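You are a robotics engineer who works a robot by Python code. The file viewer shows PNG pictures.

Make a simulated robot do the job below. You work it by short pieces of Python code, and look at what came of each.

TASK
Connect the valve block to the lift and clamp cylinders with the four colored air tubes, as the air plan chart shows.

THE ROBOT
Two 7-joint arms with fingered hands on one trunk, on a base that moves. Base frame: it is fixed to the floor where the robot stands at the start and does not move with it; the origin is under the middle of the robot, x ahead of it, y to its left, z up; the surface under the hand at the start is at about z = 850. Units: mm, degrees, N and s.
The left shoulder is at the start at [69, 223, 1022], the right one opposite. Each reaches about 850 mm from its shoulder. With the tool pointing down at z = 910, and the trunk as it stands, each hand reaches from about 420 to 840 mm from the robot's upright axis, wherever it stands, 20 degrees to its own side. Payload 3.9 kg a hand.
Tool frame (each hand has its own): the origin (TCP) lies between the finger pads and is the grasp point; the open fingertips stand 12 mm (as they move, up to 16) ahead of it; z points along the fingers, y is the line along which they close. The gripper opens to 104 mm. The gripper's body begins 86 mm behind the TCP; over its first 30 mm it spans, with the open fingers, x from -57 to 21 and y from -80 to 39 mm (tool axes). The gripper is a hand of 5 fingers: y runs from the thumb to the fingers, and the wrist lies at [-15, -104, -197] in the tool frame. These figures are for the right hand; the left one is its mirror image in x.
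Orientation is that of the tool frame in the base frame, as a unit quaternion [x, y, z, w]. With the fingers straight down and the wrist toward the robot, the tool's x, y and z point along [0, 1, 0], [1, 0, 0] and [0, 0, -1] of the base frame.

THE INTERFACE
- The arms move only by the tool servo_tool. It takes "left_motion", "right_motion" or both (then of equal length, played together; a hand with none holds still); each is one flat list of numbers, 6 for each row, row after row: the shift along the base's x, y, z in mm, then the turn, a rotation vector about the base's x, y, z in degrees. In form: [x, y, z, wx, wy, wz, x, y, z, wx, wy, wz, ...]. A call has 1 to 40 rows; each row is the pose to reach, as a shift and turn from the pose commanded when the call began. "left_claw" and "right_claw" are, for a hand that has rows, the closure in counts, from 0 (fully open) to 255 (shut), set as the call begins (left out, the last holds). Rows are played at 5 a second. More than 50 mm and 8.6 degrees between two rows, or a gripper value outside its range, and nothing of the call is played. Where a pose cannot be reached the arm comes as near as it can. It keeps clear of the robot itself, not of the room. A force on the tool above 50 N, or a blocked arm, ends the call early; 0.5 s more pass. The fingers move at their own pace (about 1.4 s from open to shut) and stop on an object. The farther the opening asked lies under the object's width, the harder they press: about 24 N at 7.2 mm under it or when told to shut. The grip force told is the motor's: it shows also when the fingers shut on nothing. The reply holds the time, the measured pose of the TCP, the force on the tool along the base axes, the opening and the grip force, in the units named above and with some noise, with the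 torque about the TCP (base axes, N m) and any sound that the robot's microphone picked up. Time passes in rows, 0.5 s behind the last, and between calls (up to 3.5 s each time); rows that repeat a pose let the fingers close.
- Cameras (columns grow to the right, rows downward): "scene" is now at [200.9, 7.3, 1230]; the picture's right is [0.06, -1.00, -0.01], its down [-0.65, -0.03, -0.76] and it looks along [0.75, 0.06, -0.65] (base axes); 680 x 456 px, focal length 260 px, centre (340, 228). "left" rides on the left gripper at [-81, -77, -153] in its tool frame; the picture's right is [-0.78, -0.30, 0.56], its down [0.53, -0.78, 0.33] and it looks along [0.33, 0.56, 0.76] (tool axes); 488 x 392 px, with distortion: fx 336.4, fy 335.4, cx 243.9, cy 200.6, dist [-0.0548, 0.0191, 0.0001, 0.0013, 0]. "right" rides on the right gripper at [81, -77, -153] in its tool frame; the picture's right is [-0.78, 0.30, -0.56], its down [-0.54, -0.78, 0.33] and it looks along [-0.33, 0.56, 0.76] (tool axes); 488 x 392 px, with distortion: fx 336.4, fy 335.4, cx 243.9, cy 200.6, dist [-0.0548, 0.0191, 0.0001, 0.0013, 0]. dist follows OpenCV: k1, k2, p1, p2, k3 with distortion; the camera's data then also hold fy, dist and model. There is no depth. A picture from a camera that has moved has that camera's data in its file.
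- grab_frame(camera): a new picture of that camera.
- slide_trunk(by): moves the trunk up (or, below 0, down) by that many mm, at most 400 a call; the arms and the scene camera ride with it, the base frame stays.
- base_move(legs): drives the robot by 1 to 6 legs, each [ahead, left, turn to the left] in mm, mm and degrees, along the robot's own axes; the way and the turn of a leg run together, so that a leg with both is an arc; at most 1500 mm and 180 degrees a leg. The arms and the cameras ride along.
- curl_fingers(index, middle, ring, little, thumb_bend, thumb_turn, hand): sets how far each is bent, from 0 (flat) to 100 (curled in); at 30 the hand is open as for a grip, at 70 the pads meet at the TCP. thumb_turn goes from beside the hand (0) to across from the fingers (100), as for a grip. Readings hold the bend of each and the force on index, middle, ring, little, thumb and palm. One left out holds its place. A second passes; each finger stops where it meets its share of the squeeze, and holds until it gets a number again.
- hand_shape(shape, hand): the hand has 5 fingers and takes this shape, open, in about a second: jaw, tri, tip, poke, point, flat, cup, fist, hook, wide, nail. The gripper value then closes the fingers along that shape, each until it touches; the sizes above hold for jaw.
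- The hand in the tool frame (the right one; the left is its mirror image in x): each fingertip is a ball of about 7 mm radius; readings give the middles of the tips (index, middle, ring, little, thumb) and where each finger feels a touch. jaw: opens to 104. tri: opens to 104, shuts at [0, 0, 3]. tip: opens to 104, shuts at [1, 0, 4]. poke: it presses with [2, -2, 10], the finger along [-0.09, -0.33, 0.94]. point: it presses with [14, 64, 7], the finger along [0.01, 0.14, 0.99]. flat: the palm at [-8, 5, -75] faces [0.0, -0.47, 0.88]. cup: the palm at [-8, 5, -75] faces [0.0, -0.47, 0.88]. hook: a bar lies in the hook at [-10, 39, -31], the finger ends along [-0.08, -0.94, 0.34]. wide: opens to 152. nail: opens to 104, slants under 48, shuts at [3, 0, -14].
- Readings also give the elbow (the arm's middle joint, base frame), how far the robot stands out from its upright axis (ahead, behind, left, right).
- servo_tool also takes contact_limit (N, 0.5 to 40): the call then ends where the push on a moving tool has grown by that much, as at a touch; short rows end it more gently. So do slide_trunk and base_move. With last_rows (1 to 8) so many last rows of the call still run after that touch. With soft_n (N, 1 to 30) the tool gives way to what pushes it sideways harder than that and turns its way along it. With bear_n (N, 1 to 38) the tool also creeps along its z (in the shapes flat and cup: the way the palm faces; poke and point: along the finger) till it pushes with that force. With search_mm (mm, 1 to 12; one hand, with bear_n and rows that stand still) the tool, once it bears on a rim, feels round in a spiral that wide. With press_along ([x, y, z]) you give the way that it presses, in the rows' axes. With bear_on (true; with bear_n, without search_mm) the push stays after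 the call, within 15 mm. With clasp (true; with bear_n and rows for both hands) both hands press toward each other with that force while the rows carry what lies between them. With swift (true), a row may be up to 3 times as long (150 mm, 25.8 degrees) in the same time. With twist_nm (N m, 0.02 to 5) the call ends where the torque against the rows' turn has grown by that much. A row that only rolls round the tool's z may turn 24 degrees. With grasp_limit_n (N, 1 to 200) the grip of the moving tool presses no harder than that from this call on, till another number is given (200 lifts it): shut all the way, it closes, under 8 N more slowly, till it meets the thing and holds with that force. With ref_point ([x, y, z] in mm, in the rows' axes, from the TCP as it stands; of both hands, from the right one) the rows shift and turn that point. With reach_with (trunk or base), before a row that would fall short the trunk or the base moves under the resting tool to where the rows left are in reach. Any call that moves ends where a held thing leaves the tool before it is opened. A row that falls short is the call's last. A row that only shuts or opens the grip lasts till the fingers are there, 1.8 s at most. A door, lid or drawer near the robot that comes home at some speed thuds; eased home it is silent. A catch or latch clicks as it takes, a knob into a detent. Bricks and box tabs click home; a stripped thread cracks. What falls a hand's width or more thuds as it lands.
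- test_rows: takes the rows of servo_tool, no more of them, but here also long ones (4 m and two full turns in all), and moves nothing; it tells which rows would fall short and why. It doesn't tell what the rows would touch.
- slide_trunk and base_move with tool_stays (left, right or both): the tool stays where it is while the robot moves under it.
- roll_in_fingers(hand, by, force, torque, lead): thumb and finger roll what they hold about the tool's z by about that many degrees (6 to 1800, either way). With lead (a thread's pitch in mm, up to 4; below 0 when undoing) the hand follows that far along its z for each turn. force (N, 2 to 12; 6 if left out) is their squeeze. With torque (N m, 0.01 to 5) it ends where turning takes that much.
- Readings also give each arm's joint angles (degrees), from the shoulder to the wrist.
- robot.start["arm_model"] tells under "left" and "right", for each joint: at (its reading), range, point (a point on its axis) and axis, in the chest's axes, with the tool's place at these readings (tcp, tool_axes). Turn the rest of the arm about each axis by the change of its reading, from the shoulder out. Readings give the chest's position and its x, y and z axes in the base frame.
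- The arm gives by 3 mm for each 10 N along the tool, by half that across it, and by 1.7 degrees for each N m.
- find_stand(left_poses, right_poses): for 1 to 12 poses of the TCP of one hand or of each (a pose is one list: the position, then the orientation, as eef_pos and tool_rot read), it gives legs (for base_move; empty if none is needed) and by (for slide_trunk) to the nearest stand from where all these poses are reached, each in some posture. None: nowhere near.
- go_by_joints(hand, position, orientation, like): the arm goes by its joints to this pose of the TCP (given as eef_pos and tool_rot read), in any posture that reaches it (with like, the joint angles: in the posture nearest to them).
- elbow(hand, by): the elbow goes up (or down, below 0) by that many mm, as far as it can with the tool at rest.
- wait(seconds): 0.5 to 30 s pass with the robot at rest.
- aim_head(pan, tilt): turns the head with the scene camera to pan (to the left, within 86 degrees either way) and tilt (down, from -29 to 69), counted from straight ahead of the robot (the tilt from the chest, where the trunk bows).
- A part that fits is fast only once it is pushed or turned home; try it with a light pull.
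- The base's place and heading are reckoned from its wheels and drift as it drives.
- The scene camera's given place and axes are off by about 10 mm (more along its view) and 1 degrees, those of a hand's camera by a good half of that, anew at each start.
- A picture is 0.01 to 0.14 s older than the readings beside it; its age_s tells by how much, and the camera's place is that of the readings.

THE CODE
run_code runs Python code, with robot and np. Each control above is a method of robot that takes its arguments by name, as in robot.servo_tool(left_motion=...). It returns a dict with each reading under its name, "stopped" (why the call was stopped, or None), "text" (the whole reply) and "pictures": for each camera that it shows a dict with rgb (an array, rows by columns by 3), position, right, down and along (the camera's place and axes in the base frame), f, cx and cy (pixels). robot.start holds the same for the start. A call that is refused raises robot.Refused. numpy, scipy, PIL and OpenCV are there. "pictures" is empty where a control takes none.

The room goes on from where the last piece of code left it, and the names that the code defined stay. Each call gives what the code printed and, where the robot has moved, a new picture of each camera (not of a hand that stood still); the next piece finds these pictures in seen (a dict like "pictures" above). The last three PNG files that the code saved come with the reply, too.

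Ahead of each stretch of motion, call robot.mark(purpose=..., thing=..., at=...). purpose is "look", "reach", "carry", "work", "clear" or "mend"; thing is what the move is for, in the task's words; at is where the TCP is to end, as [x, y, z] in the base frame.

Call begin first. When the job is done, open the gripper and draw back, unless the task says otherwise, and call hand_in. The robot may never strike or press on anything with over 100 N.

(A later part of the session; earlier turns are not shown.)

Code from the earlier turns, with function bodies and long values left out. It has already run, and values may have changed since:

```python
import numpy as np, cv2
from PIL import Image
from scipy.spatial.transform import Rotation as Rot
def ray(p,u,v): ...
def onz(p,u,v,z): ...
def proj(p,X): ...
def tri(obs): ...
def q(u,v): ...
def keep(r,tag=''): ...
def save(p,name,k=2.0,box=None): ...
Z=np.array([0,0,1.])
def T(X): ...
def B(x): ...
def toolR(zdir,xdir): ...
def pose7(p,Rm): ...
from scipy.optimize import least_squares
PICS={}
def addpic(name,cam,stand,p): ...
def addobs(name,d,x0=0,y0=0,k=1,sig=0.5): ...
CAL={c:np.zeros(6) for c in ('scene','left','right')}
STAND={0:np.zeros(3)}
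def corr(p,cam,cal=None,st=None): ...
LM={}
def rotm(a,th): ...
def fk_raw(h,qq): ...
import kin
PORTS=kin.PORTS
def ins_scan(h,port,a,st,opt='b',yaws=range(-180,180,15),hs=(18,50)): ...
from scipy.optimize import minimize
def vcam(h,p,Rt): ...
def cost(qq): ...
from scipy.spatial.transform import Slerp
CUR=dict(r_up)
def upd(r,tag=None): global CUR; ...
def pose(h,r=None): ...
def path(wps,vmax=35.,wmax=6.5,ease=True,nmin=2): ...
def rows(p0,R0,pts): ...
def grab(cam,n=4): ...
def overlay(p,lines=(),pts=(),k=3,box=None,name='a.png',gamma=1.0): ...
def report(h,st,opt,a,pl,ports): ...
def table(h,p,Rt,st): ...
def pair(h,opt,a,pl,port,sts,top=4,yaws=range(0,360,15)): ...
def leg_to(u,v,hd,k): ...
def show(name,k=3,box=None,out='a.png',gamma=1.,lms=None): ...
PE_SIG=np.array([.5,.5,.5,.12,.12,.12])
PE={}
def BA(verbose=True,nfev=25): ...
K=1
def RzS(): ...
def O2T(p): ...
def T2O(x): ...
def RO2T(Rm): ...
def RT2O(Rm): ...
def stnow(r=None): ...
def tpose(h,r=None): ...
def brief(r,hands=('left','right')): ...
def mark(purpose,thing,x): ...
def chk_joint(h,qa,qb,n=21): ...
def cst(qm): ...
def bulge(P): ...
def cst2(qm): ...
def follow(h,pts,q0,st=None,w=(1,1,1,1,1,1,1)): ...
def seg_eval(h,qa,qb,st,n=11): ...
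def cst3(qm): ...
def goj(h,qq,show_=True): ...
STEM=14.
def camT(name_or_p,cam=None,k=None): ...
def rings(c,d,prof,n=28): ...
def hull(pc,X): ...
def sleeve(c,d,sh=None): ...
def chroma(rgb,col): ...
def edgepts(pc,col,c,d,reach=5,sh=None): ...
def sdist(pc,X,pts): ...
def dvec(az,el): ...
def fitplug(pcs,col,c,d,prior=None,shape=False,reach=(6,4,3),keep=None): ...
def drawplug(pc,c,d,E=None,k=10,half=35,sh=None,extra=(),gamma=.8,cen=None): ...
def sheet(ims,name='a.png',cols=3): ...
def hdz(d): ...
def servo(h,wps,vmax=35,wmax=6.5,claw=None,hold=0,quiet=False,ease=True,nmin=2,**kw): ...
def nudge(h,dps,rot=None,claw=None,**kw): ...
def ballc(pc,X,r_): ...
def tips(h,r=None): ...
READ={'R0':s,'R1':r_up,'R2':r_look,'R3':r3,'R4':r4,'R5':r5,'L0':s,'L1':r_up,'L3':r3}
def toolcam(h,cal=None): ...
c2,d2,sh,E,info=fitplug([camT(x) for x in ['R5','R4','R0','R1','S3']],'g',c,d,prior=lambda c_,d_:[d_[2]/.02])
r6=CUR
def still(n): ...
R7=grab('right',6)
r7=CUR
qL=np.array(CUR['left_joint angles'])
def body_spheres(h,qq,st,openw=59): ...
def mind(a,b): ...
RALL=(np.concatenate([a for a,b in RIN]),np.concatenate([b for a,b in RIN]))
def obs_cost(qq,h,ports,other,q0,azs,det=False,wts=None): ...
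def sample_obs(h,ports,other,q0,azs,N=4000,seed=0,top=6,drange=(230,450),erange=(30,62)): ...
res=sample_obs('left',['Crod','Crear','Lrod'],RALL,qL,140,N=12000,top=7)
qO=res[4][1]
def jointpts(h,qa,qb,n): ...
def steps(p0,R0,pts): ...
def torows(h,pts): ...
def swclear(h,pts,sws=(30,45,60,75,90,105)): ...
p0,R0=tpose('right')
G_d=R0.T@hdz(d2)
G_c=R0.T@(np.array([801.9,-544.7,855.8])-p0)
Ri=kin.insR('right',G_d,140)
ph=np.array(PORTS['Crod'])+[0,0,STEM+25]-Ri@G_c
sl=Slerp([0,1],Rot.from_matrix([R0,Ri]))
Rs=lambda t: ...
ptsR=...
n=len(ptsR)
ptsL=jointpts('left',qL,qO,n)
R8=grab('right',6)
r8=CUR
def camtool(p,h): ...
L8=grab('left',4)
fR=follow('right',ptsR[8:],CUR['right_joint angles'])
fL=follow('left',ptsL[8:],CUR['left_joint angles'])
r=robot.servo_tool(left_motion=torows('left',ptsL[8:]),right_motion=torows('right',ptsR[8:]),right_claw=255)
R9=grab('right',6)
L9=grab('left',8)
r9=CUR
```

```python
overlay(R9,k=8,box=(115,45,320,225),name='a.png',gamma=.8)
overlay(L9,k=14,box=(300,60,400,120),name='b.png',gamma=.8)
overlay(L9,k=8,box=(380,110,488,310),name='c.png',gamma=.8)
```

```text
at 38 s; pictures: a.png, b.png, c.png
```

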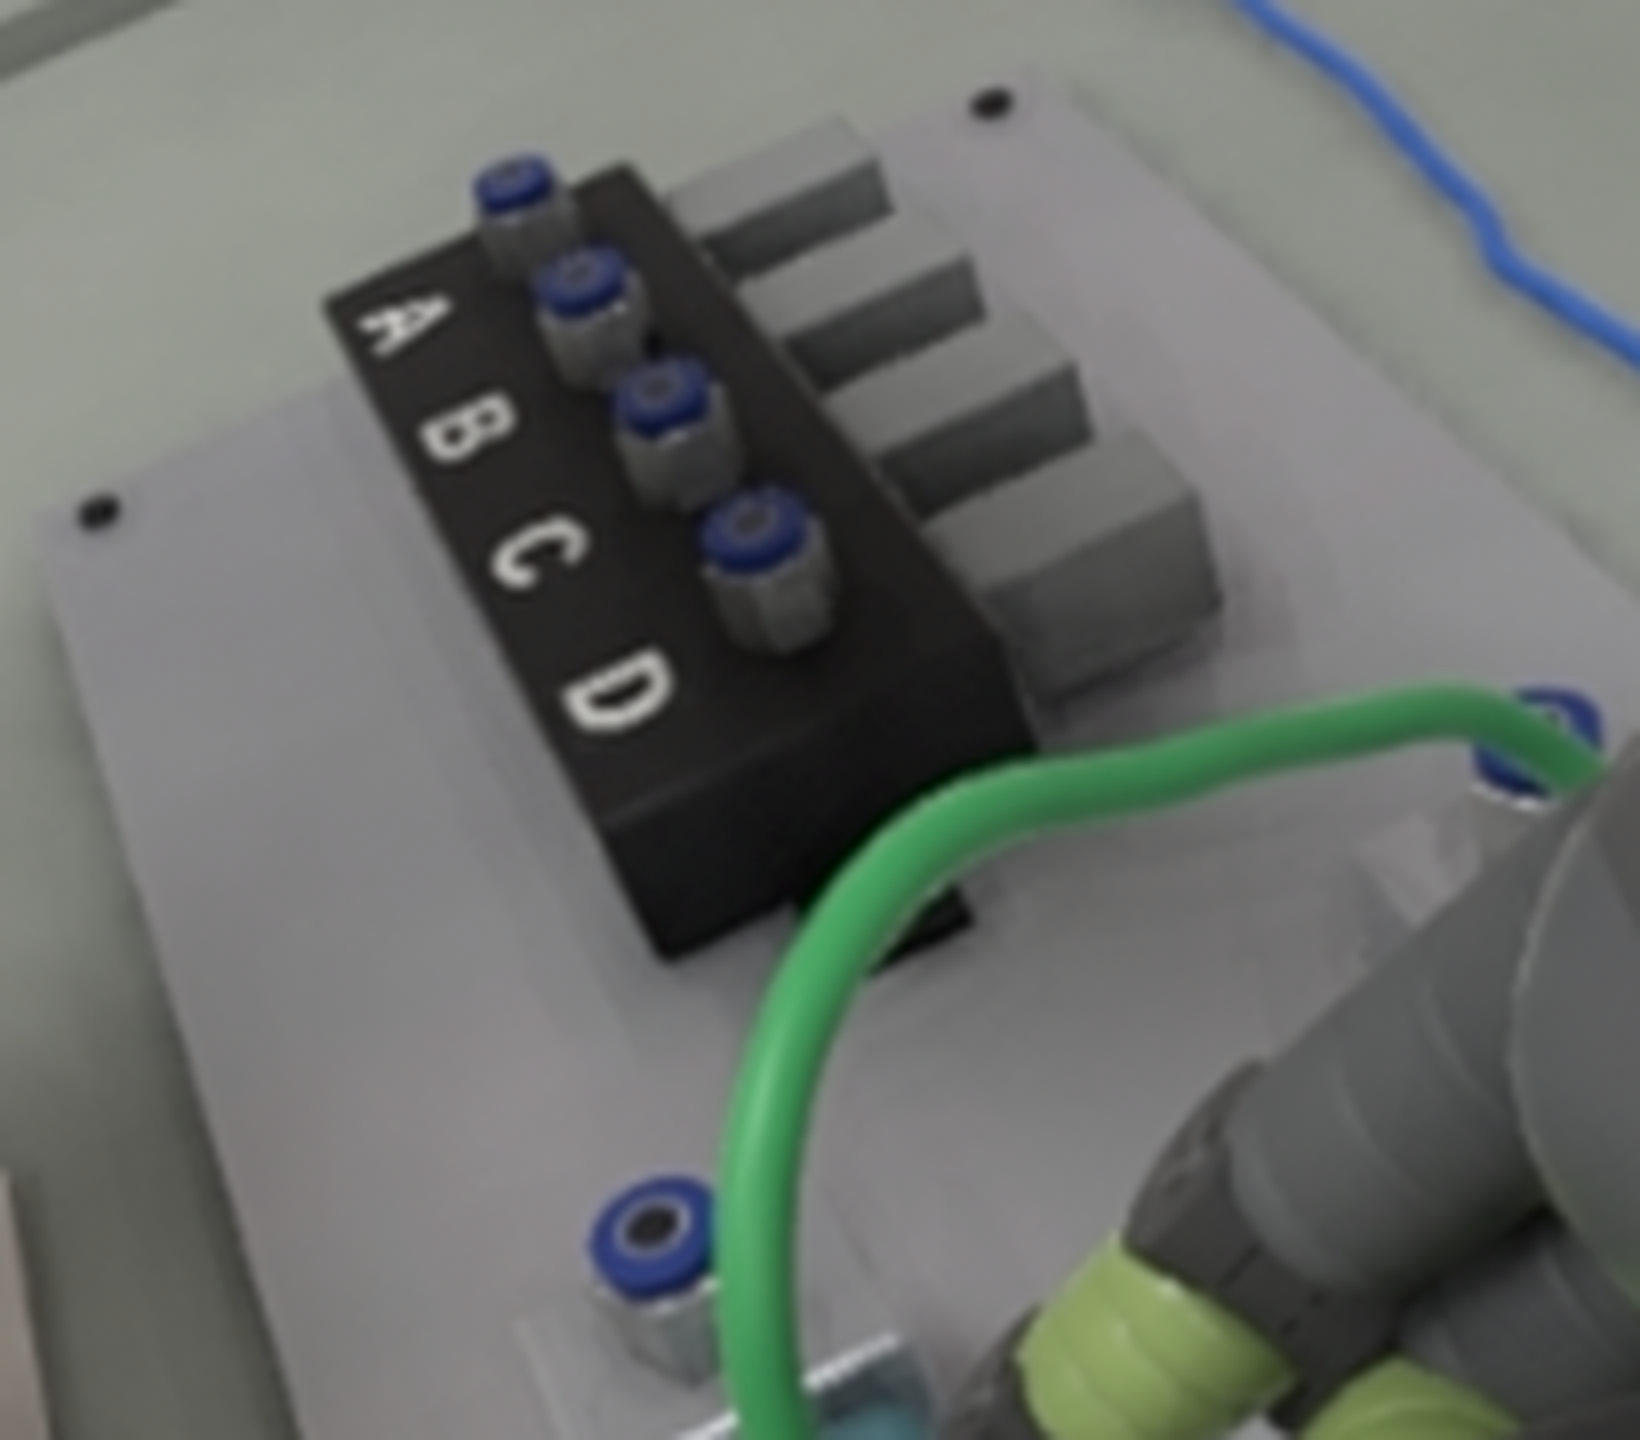

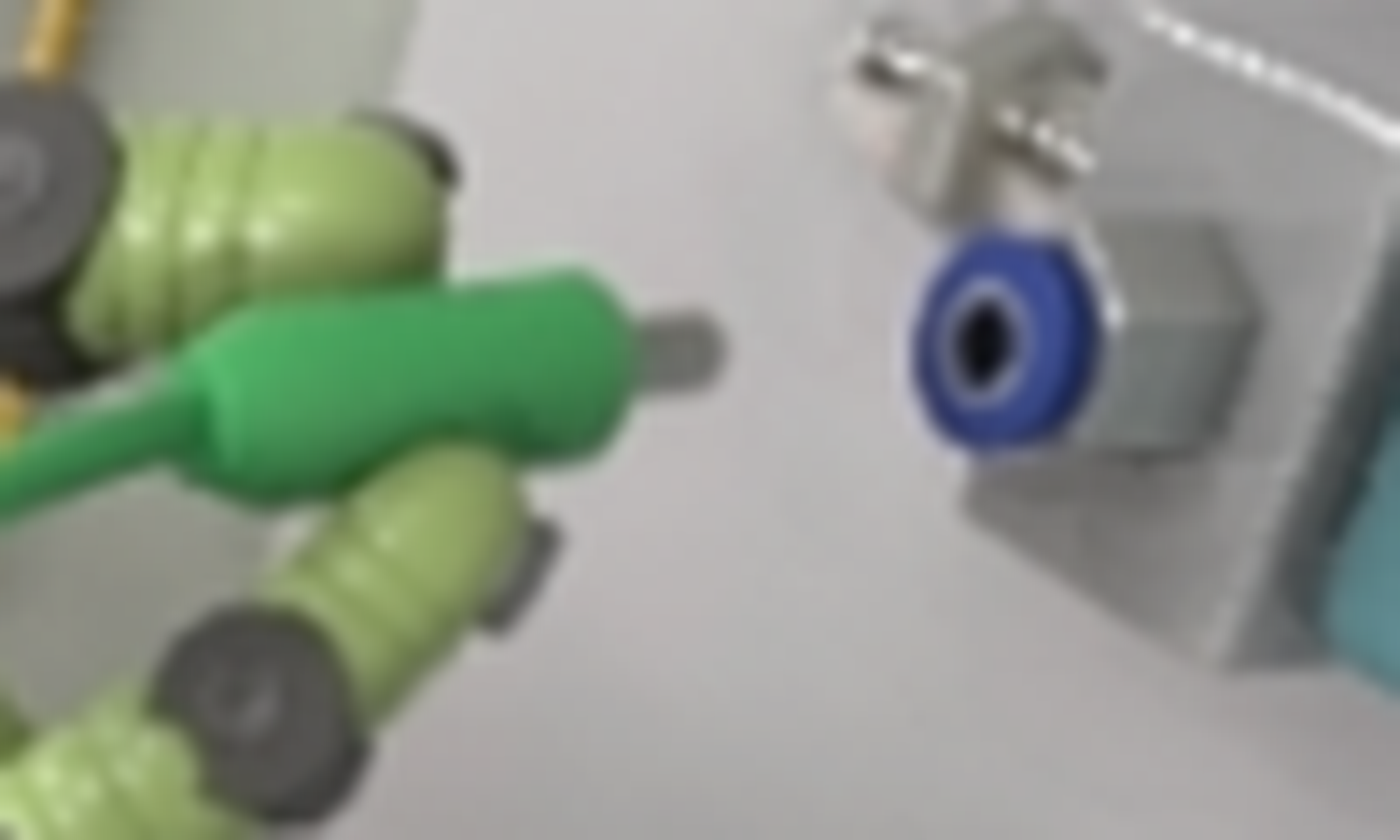

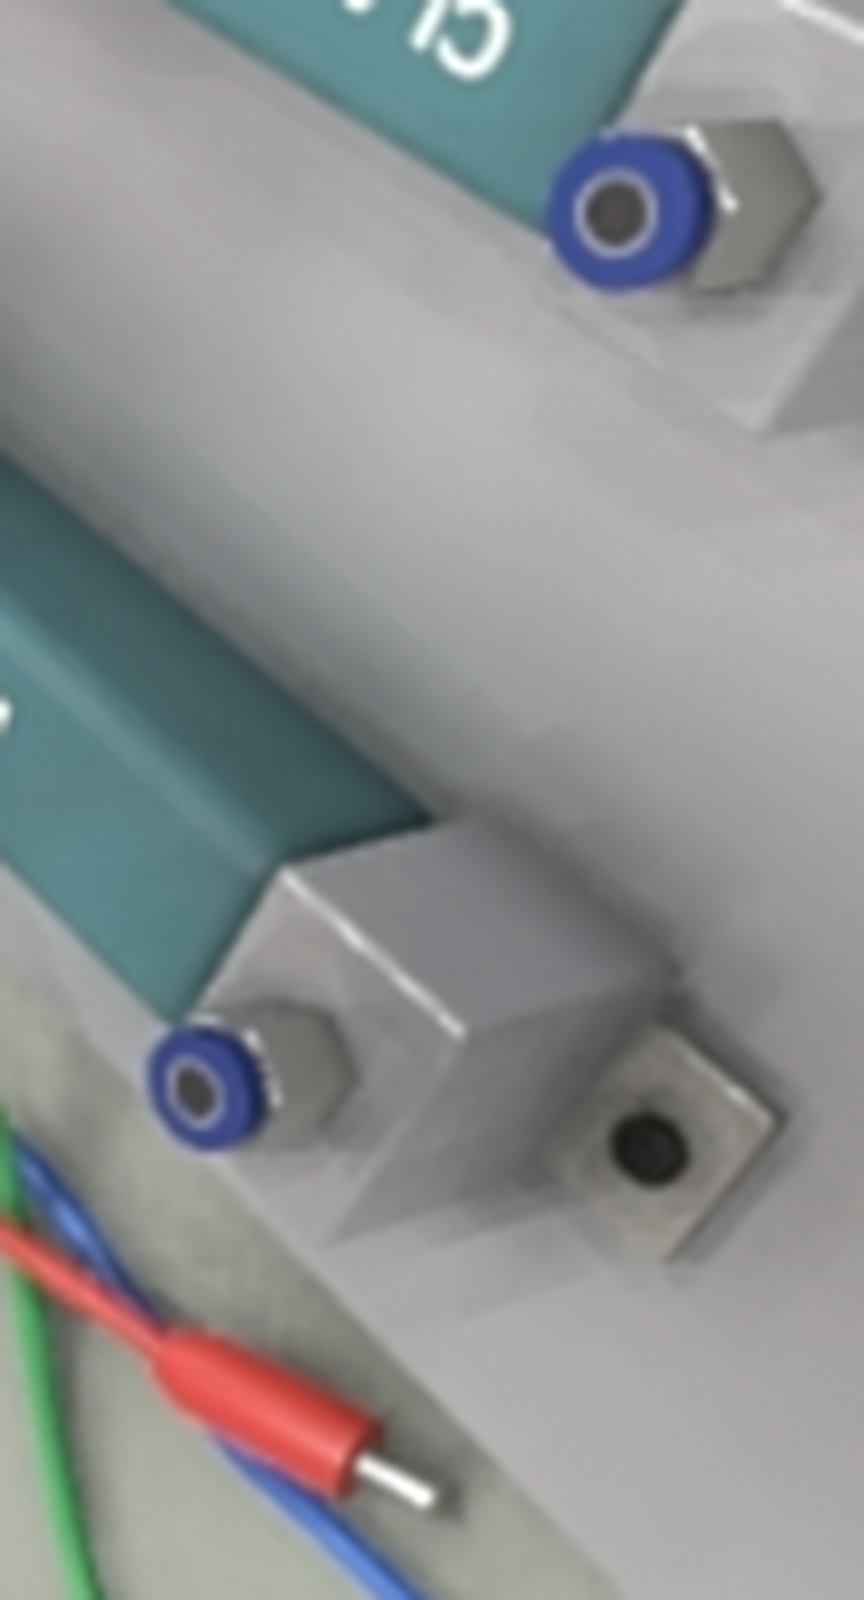

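```python
addobs('R9',dict(A=(512,178),B=(579,272),C=(659,387),D=(754,521),Crear=(651,1227),hBL=(991,104),hFL=(99,512)),115,45,8,sig=.35)
addobs('L9',dict(Crod=(983,342)),300,60,14,sig=.25)
addobs('L9',dict(Crear=(615,212),Lrear=(196,1090),fL=(651,1150)),380,110,8,sig=.3)
addobs('L9',dict(Lrod=(273,881),hBR=(244,833)),270,10,6,sig=.4)
BA()
for n in PORTS: PORTS[n]=tuple(T(LM[n]))
print({n:np.round(v,1).tolist() for n,v in PORTS.items()},PE['L9'].round(2).tolist(),PE['R9'].round(2).tolist())
def chroma(rgb,col):
    f=rgb.astype(np.float32);r_,g_,b_=f[...,0],f[...,1],f[...,2]
    c={'g':g_-np.maximum(r_,b_),'r':r_-np.maximum(g_,b_),'b':b_-np.maximum(r_,g_),'y':1.5*r_-.5*g_-b_}[col]
    return c/(f.max(-1)+60)*200
def segd(P,a,b):
    t=np.clip((P-a)@(b-a)/((b-a)@(b-a)),0,1);return np.linalg.norm(P-a-t[:,None]*(b-a),axis=1)
def own_keep(h,e,r=None):
    f=np.array((r or CUR)[h+'_fingertips']);tc=toolcam(h);a,b=proj(tc,np.array([f[4]+[0,1,0],f[4]+[0,-16,-35]]));return segd(e,a,b)>21
p9,R9t=tpose('right')
pcs=[camT('L9'),camT('R9')]
c,d,sh,E,info=fitplug(pcs,'g',p9+R9t@G_c,R9t@G_d,keep=lambda i,e: own_keep('right',e) if i==1 else np.ones(len(e),bool),reach=(6,4,3,3))
print(c,np.round(d,3).tolist(),info,'tip',c+STEM*d,'port',PORTS['Crod'],'tilt',np.degrees(np.arccos(-d[2])));print('in hand',R9t.T@(c-p9),np.round(R9t.T@d,3).tolist())
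def portring(n,r_=3.5,dz=0): return rings(np.array(PORTS[n])+[0,0,dz],Z,[(0,r_)],40)
sheet([drawplug(pc,c,d,e,k=9,half=45,extra=[(portring('Crod'),(255,255,0)),(portring('Crod',9),(255,255,0))],cen=c+5*d) for pc,e in zip(pcs,E)])
```

```text
scene [4.4, 0.27, 13.34, 0.44, -0.83, -0.1] +- [0.95, 1.0, 0.85, 0.12, 0.11, 0.1]
left [-0.72, -4.19, 1.57, 0.32, -0.03, -0.26] +- [1.05, 0.89, 0.98, 0.11, 0.1, 0.12]
right [6.26, 2.11, -4.42, 0.21, 0.19, -0.09] +- [0.53, 0.54, 0.78, 0.09, 0.09, 0.1]
stand 1 [4.96, -4.19, -0.23]
{'S0': 0.26, 'L0': 0.27, 'R0': 0.2, 'Sd': 0.15, 'S1': 0.23, 'L1': 0.25, 'R1': 0.19, 'R2': 0.2, 'R3': 0.16, 'S3': 0.16, 'L3': 0.2, 'R4': 0.15, 'R5': 0.36, 'R9': 0.29, 'L9': 0.13}
{'A': [643.1, 122.3, 906.5], 'B': [643.8, 74.5, 906.6], 'C': [644.6, 26.9, 906.7], 'D': [645.5, -21.2, 906.7], 'Lrear': [709.7, -148.4, 916.4], 'Lrod': [711.9, -318.3, 916.4], 'Crear': [589.5, -160.1, 917.1], 'Crod': [591.3, -269.9, 917.2]} [0.23, -0.13, 0.03, -0.03, 0.08, 0.0] [-0.04, 0.08, 0.16, -0.0, -0.06, -0.03]
[ 592.  -269.5  955.5] [-0.081, -0.009, -0.997] [(67, 0.23, 0.44), (36, 0.3, 0.3)] tip [ 590.8 -269.7  941.5] port (np.float64(591.3176536902889), np.float64(-269.8518265757215), np.float64(917.1676799872328)) tilt 4.691287927082528
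in hand [-8.9 -0.9 14.4] [-0.727, -0.054, 0.685]
at 38 s; pictures: a.png
```

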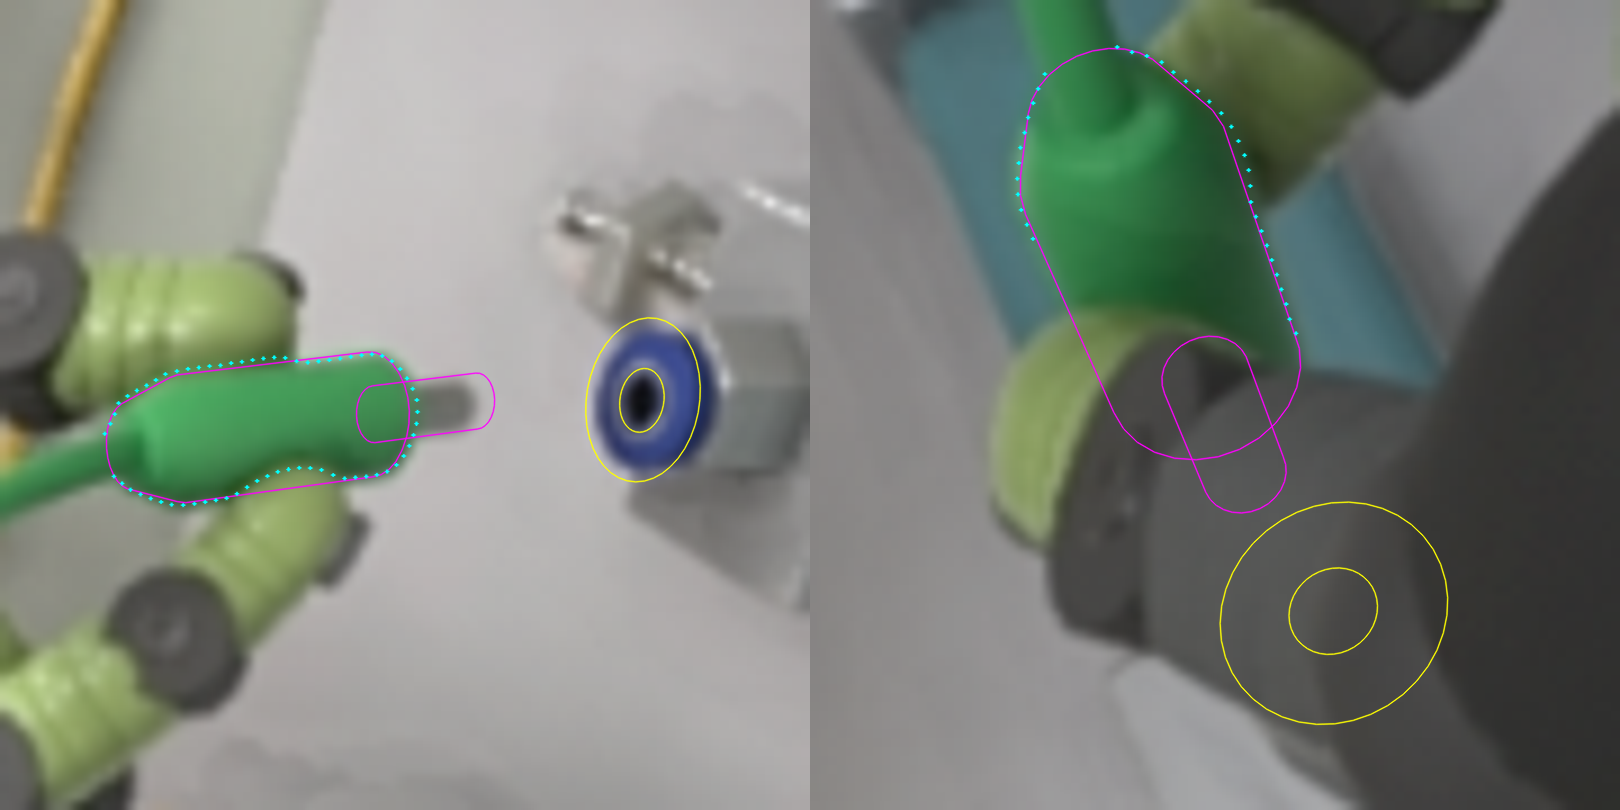

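```python
SHAPE=np.array([7.0,26.,33.,4.5]);STEM=12.;RST=2.7
def drawplug(pc,c,d,E=None,k=10,half=35,sh=None,extra=(),gamma=.8,cen=None):
    m=proj(pc,c-8*d if cen is None else cen)[0];x0,y0=int(m[0]-half),int(m[1]-half)
    im=np.array(Image.fromarray((255*(pc['rgb']/255.)**gamma).astype(np.uint8)).crop((x0,y0,x0+2*half,y0+2*half)).resize((int(2*half*k),int(2*half*k)),Image.BICUBIC))
    f=lambda px:np.round(((px-[x0,y0]+.5)*k-.5)*16).astype(np.int32)
    if c is not None:
        for X in (sleeve(c,d,sh),rings(c,d,[(0,RST),(STEM,RST)])): cv2.polylines(im,[f(hull(pc,X)[0])],True,(255,0,255),1,cv2.LINE_AA,4)
    for X,col in extra: cv2.polylines(im,[f(proj(pc,X))],True,col,1,cv2.LINE_AA,4)
    if E is not None:
        for e in E: cv2.circle(im,tuple(int(a) for a in f(e)),24,(0,255,255),-1,cv2.LINE_AA,4)
    return im
def held(h,col,c,d,pobs,pown,port=None,out='a.png',r=None,prior=None,reach=(6,4,3,3),half=42):
    """fit the held plug from the watching camera and the hand's own"""
    pcs=[pobs,pown];tp=tips(h,r)
    def kp(i,e):
        if i==1: return own_keep(h,e,r)
        ok=np.ones(len(e),bool)
        for j,rad in ((0,8),(4,9.5)):
            X=tp[j];dist=np.linalg.norm(X-pobs['position']);ctr=(tp[0]+tp[4])/2
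            if dist<np.linalg.norm(ctr-pobs['position'])+4: ok&=np.linalg.norm(e-proj(pobs,X)[0],axis=1)>rad*pobs['f']/dist+.5
        return ok
    c,d,sh,E,info=fitplug(pcs,col,c,d,keep=kp,reach=reach,prior=prior)
    p_,R_=tpose(h,r);print('front',c,'dir',np.round(d,3).tolist(),info,'tilt %.1f'%np.degrees(np.arccos(-d[2])),'| in hand',R_.T@(c-p_),np.round(R_.T@d,3).tolist())
    ex=[]
    if port: print('tip - port',c+STEM*d-PORTS[port]);ex=[(portring(port,2.9),(255,255,0)),(portring(port,8),(255,255,0))]
    sheet([drawplug(pc,c,d,e,k=9,half=half,extra=ex,cen=c) for pc,e in zip(pcs,E)],out)
    return c,d
c,d=held('right','g',c,d,camT('L9'),camT('R9'),'Crod',out='a.png')
def align(h,c,d,port,gap,vmax=8,wmax=2,fix=1.0,dxy=(0,0),**kw):
    """turn the plug upright about its tip and bring the tip over the port"""
    p_,R_=tpose(h);tip=c+STEM*d;ax=np.cross(d,-Z);rv=ax/max(np.linalg.norm(ax),1e-9)*np.arccos(-d[2])*fix;dR=Rot.from_rotvec(rv).as_matrix()
    tgt=np.array(PORTS[port])+[dxy[0],dxy[1],gap];dp=tgt+dR@(p_-tip)-p_
    n=int(max(2,np.ceil(np.linalg.norm(dp)/vmax),np.ceil(np.degrees(np.linalg.norm(rv))/wmax)));ts=list(np.arange(1,n+1)/n)+[1]
    r=nudge(h,[dp*t for t in ts],[np.degrees(rv)*t for t in ts],**kw)
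    return tgt-STEM*(dR@d),dR@d
c,d=align('right',c,d,'Crod',4)
def snap(h,k=None):
    global NPIC
    NPIC+=1;o='left' if h=='right' else 'right';a,b=grab(o,8),grab(h,6)
    addpic(f'o{NPIC}',o,K,a);addpic(f'w{NPIC}',h,K,b);READ[f'o{NPIC}']=READ[f'w{NPIC}']=CUR;return f'o{NPIC}',f'w{NPIC}'
NPIC=10
no,nw=snap('right');PE[no]=PE['L9'].copy()
c,d=held('right','g',c,d,camT(no),camT(nw),'Crod',out='b.png')
```

```text
front [ 591.8 -269.5  954.6] dir [-0.087, 0.005, -0.996] [(55, -0.13, 0.15), (35, -0.08, 0.23)] tilt 5.0 | in hand [-9.4 -1.  15. ] [-0.718, -0.047, 0.695]
tip - port [-0.6  0.4 25.5]
t 38.8 stopped: None | trunk [-392.0, -1.0] chest [ 122.4 -434.9 1279.5]
right T [ 596.5 -273.8  950.2] F(t) [-0.5  0.   0.5] Tq [-0.04, 0.0, 0.02] w 8.2 gf 10.7 ff [10.3, 0.0, 0.0, 0.0, 10.2, 0.0] 
    q [1.5, 17.7, 16.3, 108.0, 64.7, -77.4, 6.0] sw 19 clear 50
  >> right_touch : [[2.2, 5.2, 3.9], None, None, None, [2.4, -8.5, 3.0]]
  >> right joints allow a turn about the tool's z of : [160.0, -170.0]
front [ 591.2 -271.   932.1] dir [0.029, -0.049, -0.998] [(57, -0.25, 0.43), (35, -0.31, 0.31)] tilt 3.3 | in hand [-8.9 -2.1 16.7] [-0.756, -0.066, 0.651]
tip - port [ 0.3 -1.8  2.9]
at 40 s; pictures: scene, right, a.png, b.png
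```

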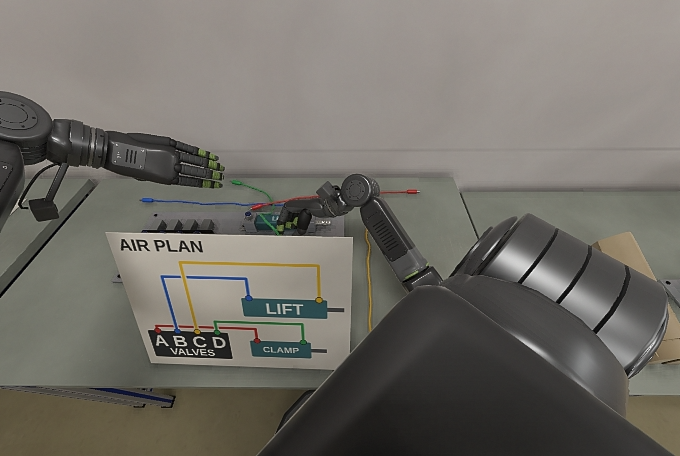

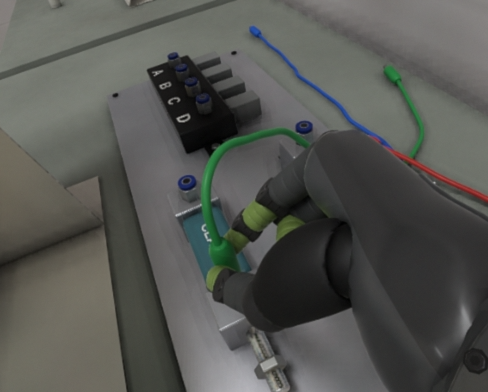

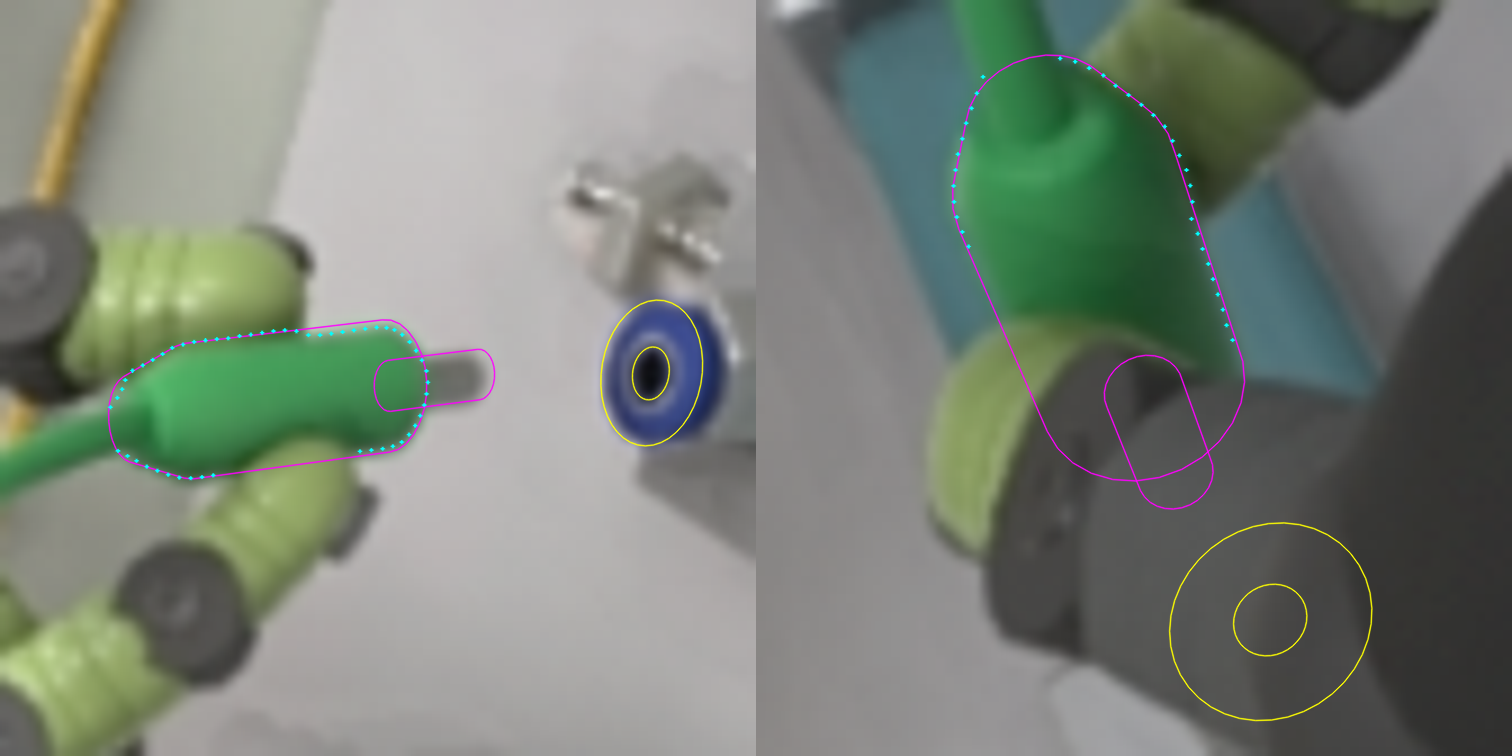

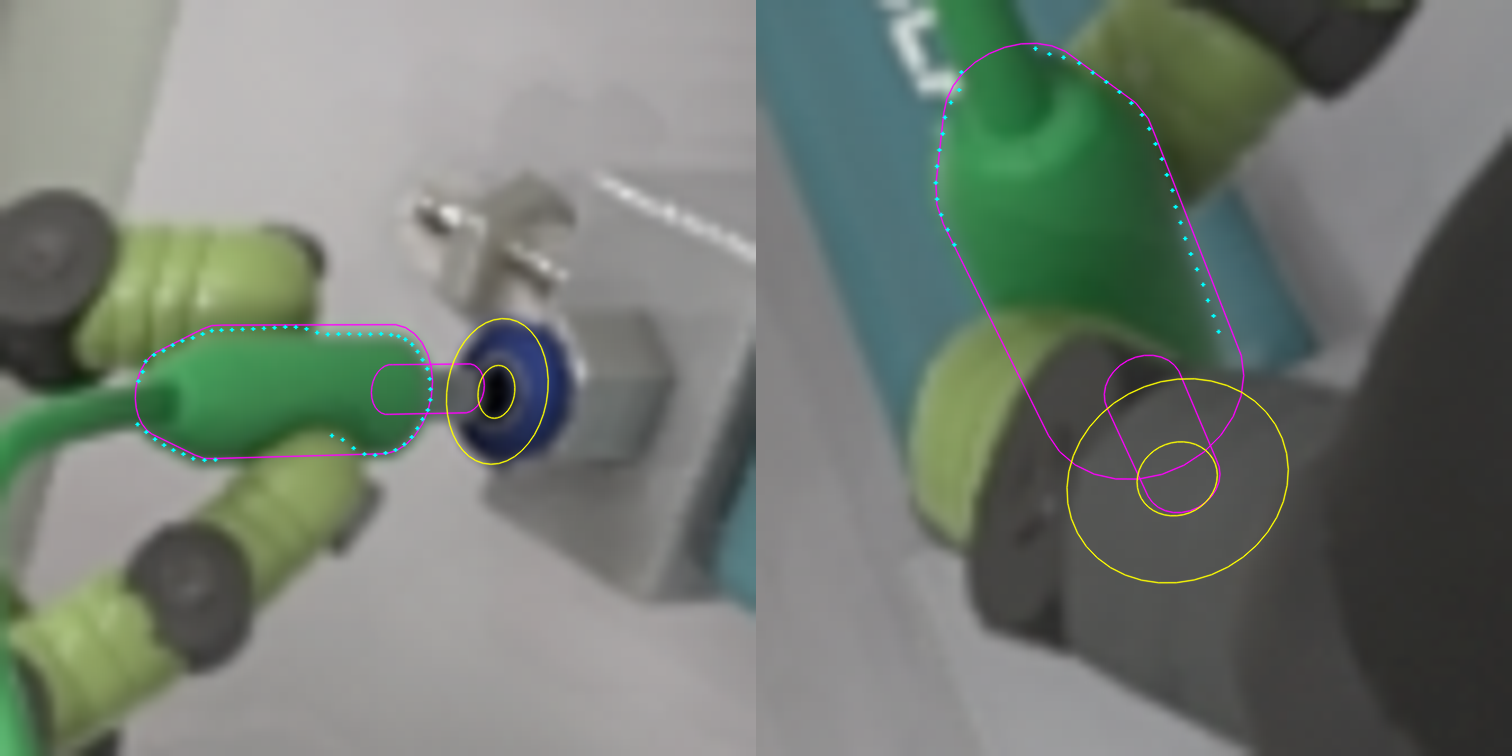

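```python
from scipy.ndimage import map_coordinates, gaussian_filter
def findport(pc,n,search=5):
    ch=np.clip(chroma(pc['rgb'],'b'),0,None);X=np.array(PORTS[n])
    if (X-pc['position'])@pc['along']<40: return None
    rr=np.array([0,1,2,2.8,5.2,6,6.8]);G=np.stack([proj(pc,rings(X,Z,[(0,r_)],24)) for r_ in rr]);c0=proj(pc,X)[0]
    if not(8<c0[0]<ch.shape[1]-8 and 8<c0[1]<ch.shape[0]-8): return None
    if np.ptp(G[-1],axis=0).min()<6.5: return None
    def val(o): return map_coordinates(ch,[G[...,1]+o[1],G[...,0]+o[0]],order=1,mode='nearest')
    def sc(o):
        v=np.sqrt(val(o)+1);return v[4:].mean()-v[:4].mean()-.5*v[4:].std()
    g=np.arange(-search,search+.1,.5);b=max(((sc((x,y)),x,y) for x in g for y in g));o=minimize(lambda o:-sc(o),b[1:],method='Nelder-Mead',options=dict(xatol=.02,fatol=1e-4,initial_simplex=np.array(b[1:])+[[0,0],[.4,0],[0,.4]])).x
    v=val(o)
    if np.percentile(v[5],6)<max(.42*np.median(v[5]),18) or v[:3].mean()>.62*np.median(v[5]): return None
    return c0+o
def register(name,ports=None,add=True,verbose=True):
    cam,k,p=PICS[name];PE[name]=np.zeros(6);pc=camT(name);f={}
    for n in (ports or PORTS):
        if n in DONE: continue
        x=findport(pc,n)
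        if x is not None: f[n]=x
    if not f: print(name,'no ports');return
    X=np.array([LM[n] for n in f]);px=np.array(list(f.values()))
    res=lambda e:np.r_[((proj(corr(p,cam,CAL[cam]+e,STAND[k]),X)-px)/.3).ravel(),e/PE_SIG]
    e=least_squares(res,np.zeros(6),loss='soft_l1').x;PE[name]=e
    if verbose: print(name,{n:(np.round(f[n]-proj(pc,np.array(PORTS[n]))[0],1).tolist()) for n in f},'->',np.round(res(e)[:-6]*.3,1).tolist())
    if add: addobs(name,{n:tuple(x) for n,x in f.items()},sig=.35)
DONE=set()
READ['L9']=READ['R9']=r9;READ['L8']=READ['R8']=r8;READ['R6']=r6;READ['R7']=r7
for n in ('L9','R9',no,nw,'L8','R3','L0','L1','R2','R1','R0','L3'): register(n)
BA()
for n in PORTS: PORTS[n]=tuple(float(a) for a in T(LM[n]))
print({n:np.round(v,1).tolist() for n,v in PORTS.items()})
```

```text
L9 {'Lrear': [-0.8, 0.1], 'Crear': [-0.6, 0.3], 'Crod': [-0.5, -0.0]} -> [0.1, -0.0, -0.1, -0.1, 0.0, 0.1]
R9 {'D': [0.3, -0.1], 'Crear': [0.3, 0.2]} -> [-0.0, 0.1, 0.0, -0.1]
o11 {'Lrear': [-0.7, 0.1], 'Crear': [-0.5, 0.3]} -> [0.1, 0.0, -0.1, -0.0]
w11 {'Lrear': [-1.2, 0.1], 'Crear': [-0.8, 0.8]} -> [0.2, 0.2, -0.1, -0.3]
L8 {'D': [0.2, 0.1], 'Lrear': [0.4, 0.1], 'Crear': [0.5, 0.1]} -> [0.1, 0.0, -0.0, -0.0, -0.1, -0.0]
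R3 {'B': [0.4, -0.1], 'C': [0.3, 0.2], 'D': [-0.1, 0.2]} -> [-0.2, 0.2, -0.1, -0.1, 0.3, -0.1]
L0 {'A': [-0.0, -0.1], 'B': [0.2, -0.2], 'C': [0.2, -0.4], 'D': [0.4, -0.7], 'Lrear': [0.7, -0.7], 'Lrod': [0.6, -0.6], 'Crear': [1.0, -0.5], 'Crod': [1.2, -0.5]} -> [0.3, -0.2, 0.0, -0.1, 0.1, 0.0, -0.0, 0.3, -0.1, 0.2, 0.2, -0.1, -0.2, 0.1, -0.2, -0.0]
L1 {'B': [-1.4, -0.1], 'Crear': [-0.9, -0.0]} -> [0.5, -0.0, -0.2, 0.0]
R2 {'Crod': [-0.5, 0.2]} -> [0.0, -0.0]
R1 {'Crod': [0.6, 0.5]} -> [-0.0, -0.0]
R0 {'Lrod': [-0.7, -0.4]} -> [0.1, 0.0]
L3 no ports
scene [4.28, 0.12, 13.21, 0.44, -0.83, -0.1] +- [0.92, 0.98, 0.81, 0.12, 0.1, 0.09]
left [-0.72, -4.23, 1.89, 0.31, -0.01, -0.32] +- [0.95, 0.81, 0.88, 0.1, 0.1, 0.11]
right [6.35, 2.06, -4.76, 0.22, 0.19, -0.08] +- [0.51, 0.52, 0.7, 0.09, 0.09, 0.09]
stand 1 [5.12, -4.26, -0.22]
{'S0': 0.3, 'L0': 0.18, 'R0': 0.2, 'Sd': 0.15, 'S1': 0.24, 'L1': 0.24, 'R1': 0.19, 'R2': 0.18, 'R3': 0.15, 'S3': 0.17, 'L3': 0.16, 'R4': 0.14, 'R5': 0.39, 'L8': 0.05, 'R9': 0.19, 'L9': 0.12, 'o11': 0.06, 'w11': 0.09}
{'A': [643.4, 122.7, 907.0], 'B': [644.2, 74.9, 907.0], 'C': [645.0, 27.1, 907.1], 'D': [645.6, -21.3, 907.1], 'Lrear': [709.4, -148.3, 917.1], 'Lrod': [711.9, -318.0, 917.1], 'Crear': [589.6, -160.2, 917.3], 'Crod': [591.4, -269.9, 917.3]}
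at 40 s; pictures: none, as the robot has not moved
```

```python
def handframe(h,nw):
    """tool pose (table frame) from the registered hand camera"""
    pc=camT(nw);tc=toolcam(h);Rc=np.stack([pc[a] for a in ('right','down','along')],1);Rt=np.stack([tc[a] for a in ('right','down','along')],1);Rm=Rc@Rt.T
    return pc['position']-Rm@tc['position'],Rm
def inframe(pc,p_,Rm):
    o=dict(pc);o['position']=Rm.T@(pc['position']-p_)
    for a in ('right','down','along'): o[a]=Rm.T@pc[a]
    return o
def held(h,col,gc,gd,snaps,port=None,out='a.png',reach=(6,4,3,3),half=42,prior=None):
    pcs=[];info=[]
    for no,nw in snaps:
        p_,Rm=handframe(h,nw);f=np.array(READ[nw][h+'_fingertips'])
        if no: pcs.append(inframe(camT(no),p_,Rm));info.append(('o',f,READ[nw]))
        pcs.append(inframe(camT(nw),p_,Rm));info.append(('w',f,READ[nw]))
    def kp(i,e):
        kind,f,rr=info[i];pc=pcs[i]
        if kind=='w': return own_keep(h,e,rr)
        ok=np.ones(len(e),bool)
        for j,rad in ((0,8.5),(4,10)):
            dist=np.linalg.norm(f[j]-pc['position'])
            if dist<np.linalg.norm((f[0]+f[4])/2-pc['position'])+3: ok&=np.linalg.norm(e-proj(pc,f[j])[0],axis=1)>rad*pc['f']/dist+.5
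        return ok
    gc,gd,sh,E,inf=fitplug(pcs,col,gc,gd,keep=kp,reach=reach,prior=prior)
    c,d=p_+Rm@gc,Rm@gd;print('in hand',gc,np.round(gd,3).tolist(),inf,'\nfront',c,'dir',np.round(d,3).tolist(),'tilt %.1f'%np.degrees(np.arccos(-d[2])),'tcp(cam)-tcp(read)',p_-tpose(h,READ[nw])[0])
    ex=[]
    if port: print('tip - port',c+STEM*d-PORTS[port]);ex=[((portring(port,r_)-p_)@Rm,(255,255,0)) for r_ in (2.9,8)]
    m=2 if no else 1
    sheet([drawplug(pc,gc,gd,e,k=9,half=half,extra=ex,cen=gc) for pc,e in list(zip(pcs,E))[-m:]],out)
    return gc,gd,c,d
gc0,gd0=np.array([-9.2,-1.2,15.2]),np.array([-.73,-.05,.68])
for sn in ([('L9','R9')],[(no,nw)],[('L9','R9'),(no,nw)]): gc,gd,c,d=held('right','g',gc0,gd0,sn,'Crod')
```

```text
in hand [-8.5 -1.6 14.8] [-0.716, -0.045, 0.697] [(53, -0.16, 0.21), (35, -0.07, 0.21)] 
front [ 592.  -269.6  955. ] dir [-0.09, 0.009, -0.996] tilt 5.2 tcp(cam)-tcp(read) [ 0.8  0.1 -0.5]
tip - port [-0.5  0.4 25.8]
in hand [-8.8 -2.4 13.6] [-0.737, -0.057, 0.673] [(54, -0.25, 0.25), (34, -0.17, 0.24)] 
front [ 591.4 -270.9  932.7] dir [0.012, -0.026, -1.0] tilt 1.7 tcp(cam)-tcp(read) [-1.5  1.9 -1.6]
tip - port [ 0.2 -1.3  3.4]
in hand [-8.4 -1.7 14.4] [-0.719, -0.041, 0.694] [(55, -0.16, 0.29), (35, -0.05, 0.26), (54, -0.4, 0.4), (35, -0.2, 0.21)] 
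front [ 591.1 -269.8  932.5] dir [0.001, 0.003, -1.0] tilt 0.2 tcp(cam)-tcp(read) [-1.5  1.9 -1.6]
tip - port [-0.2  0.1  3.2]
at 40 s; pictures: a.png
```

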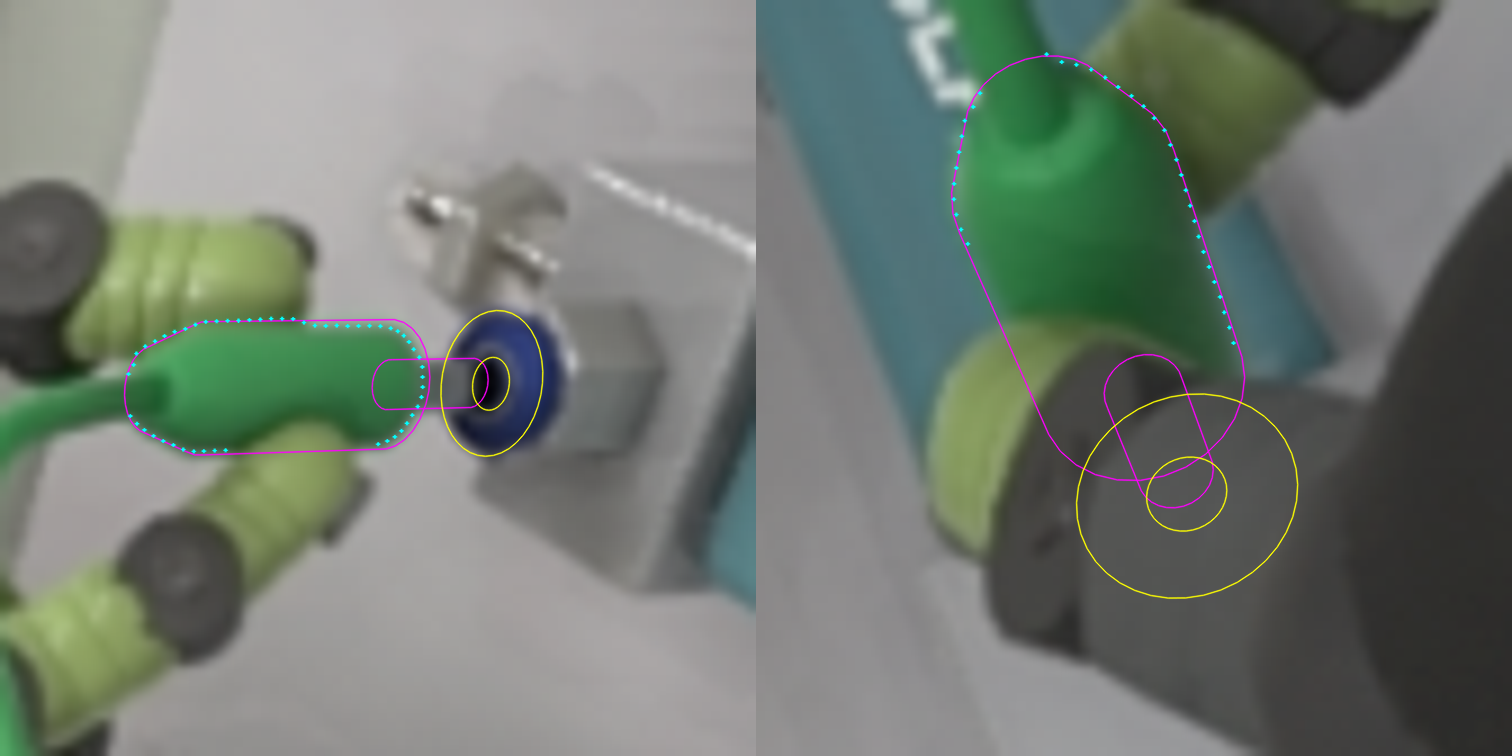

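```python
mark('work','green air tube',tpose('right')[0]-[0,0,15])
r=nudge('right',[[0,.3,-z] for z in (1.5,3,4.5,6,7.5,9,10.5,12,13.5,15)],contact_limit=4);print(r['right_fingertips'])
no,nw=snap('right');register(no,add=False);register(nw,add=False)
gc,gd,c,d=held('right','g',gc,gd,[(no,nw)],'Crod')
```

```text
t 42.1 stopped: stopped in row 8 (right hand): the force on the tool changed by as much as was asked; the commanded pose now lies on the row's line, as far along as the tool got | trunk [-393.0, -2.0] chest [ 122.7 -434.9 1279.4]
right T [ 595.1 -272.8  942.8] F(t) [-1.3  0.2 -1.8] Tq [-0.01, 0.03, 0.01] w 8.0 gf 19.4 ff [17.2, 0.0, 0.0, 0.0, 17.8, 0.0] 
    q [1.2, 17.4, 16.0, 106.9, 64.7, -76.6, 4.9] sw 19 clear 49
  >> right_touch : [[1.5, 6.1, 4.4], None, None, None, [0.3, -7.9, 2.9]]
  >> right joints allow a turn about the tool's z of : [160.0, -170.0]
  >> stopped in row 8 (right hand) : the force on the tool changed by as much as was asked; the commanded pose now lies on the row's line, as far along as the tool got
[[1.6, 10.3, 2.9], [-8.1, -1.8, -59.0], [-25.6, -4.0, -66.3], [-36.9, -5.7, -70.1], [1.1, -12.0, 3.2]]
o12 {'Lrear': [-0.4, 0.1], 'Crear': [-0.5, 0.3]} -> [-0.0, 0.1, 0.0, -0.1]
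w12 {'Lrear': [-0.6, 0.3], 'Crear': [-0.8, 0.5]} -> [-0.0, 0.1, 0.1, -0.1]
in hand [-8.7 -1.8 15.1] [-0.682, -0.063, 0.729] [(56, -0.1, 0.3), (32, -0.12, 0.2)] 
front [ 591.3 -269.3  924. ] dir [-0.053, 0.018, -0.998] tilt 3.2 tcp(cam)-tcp(read) [ 0.6  1.2 -2. ]
tip - port [-0.7  0.8 -5.3]
at 42 s; pictures: scene, right, a.png
```

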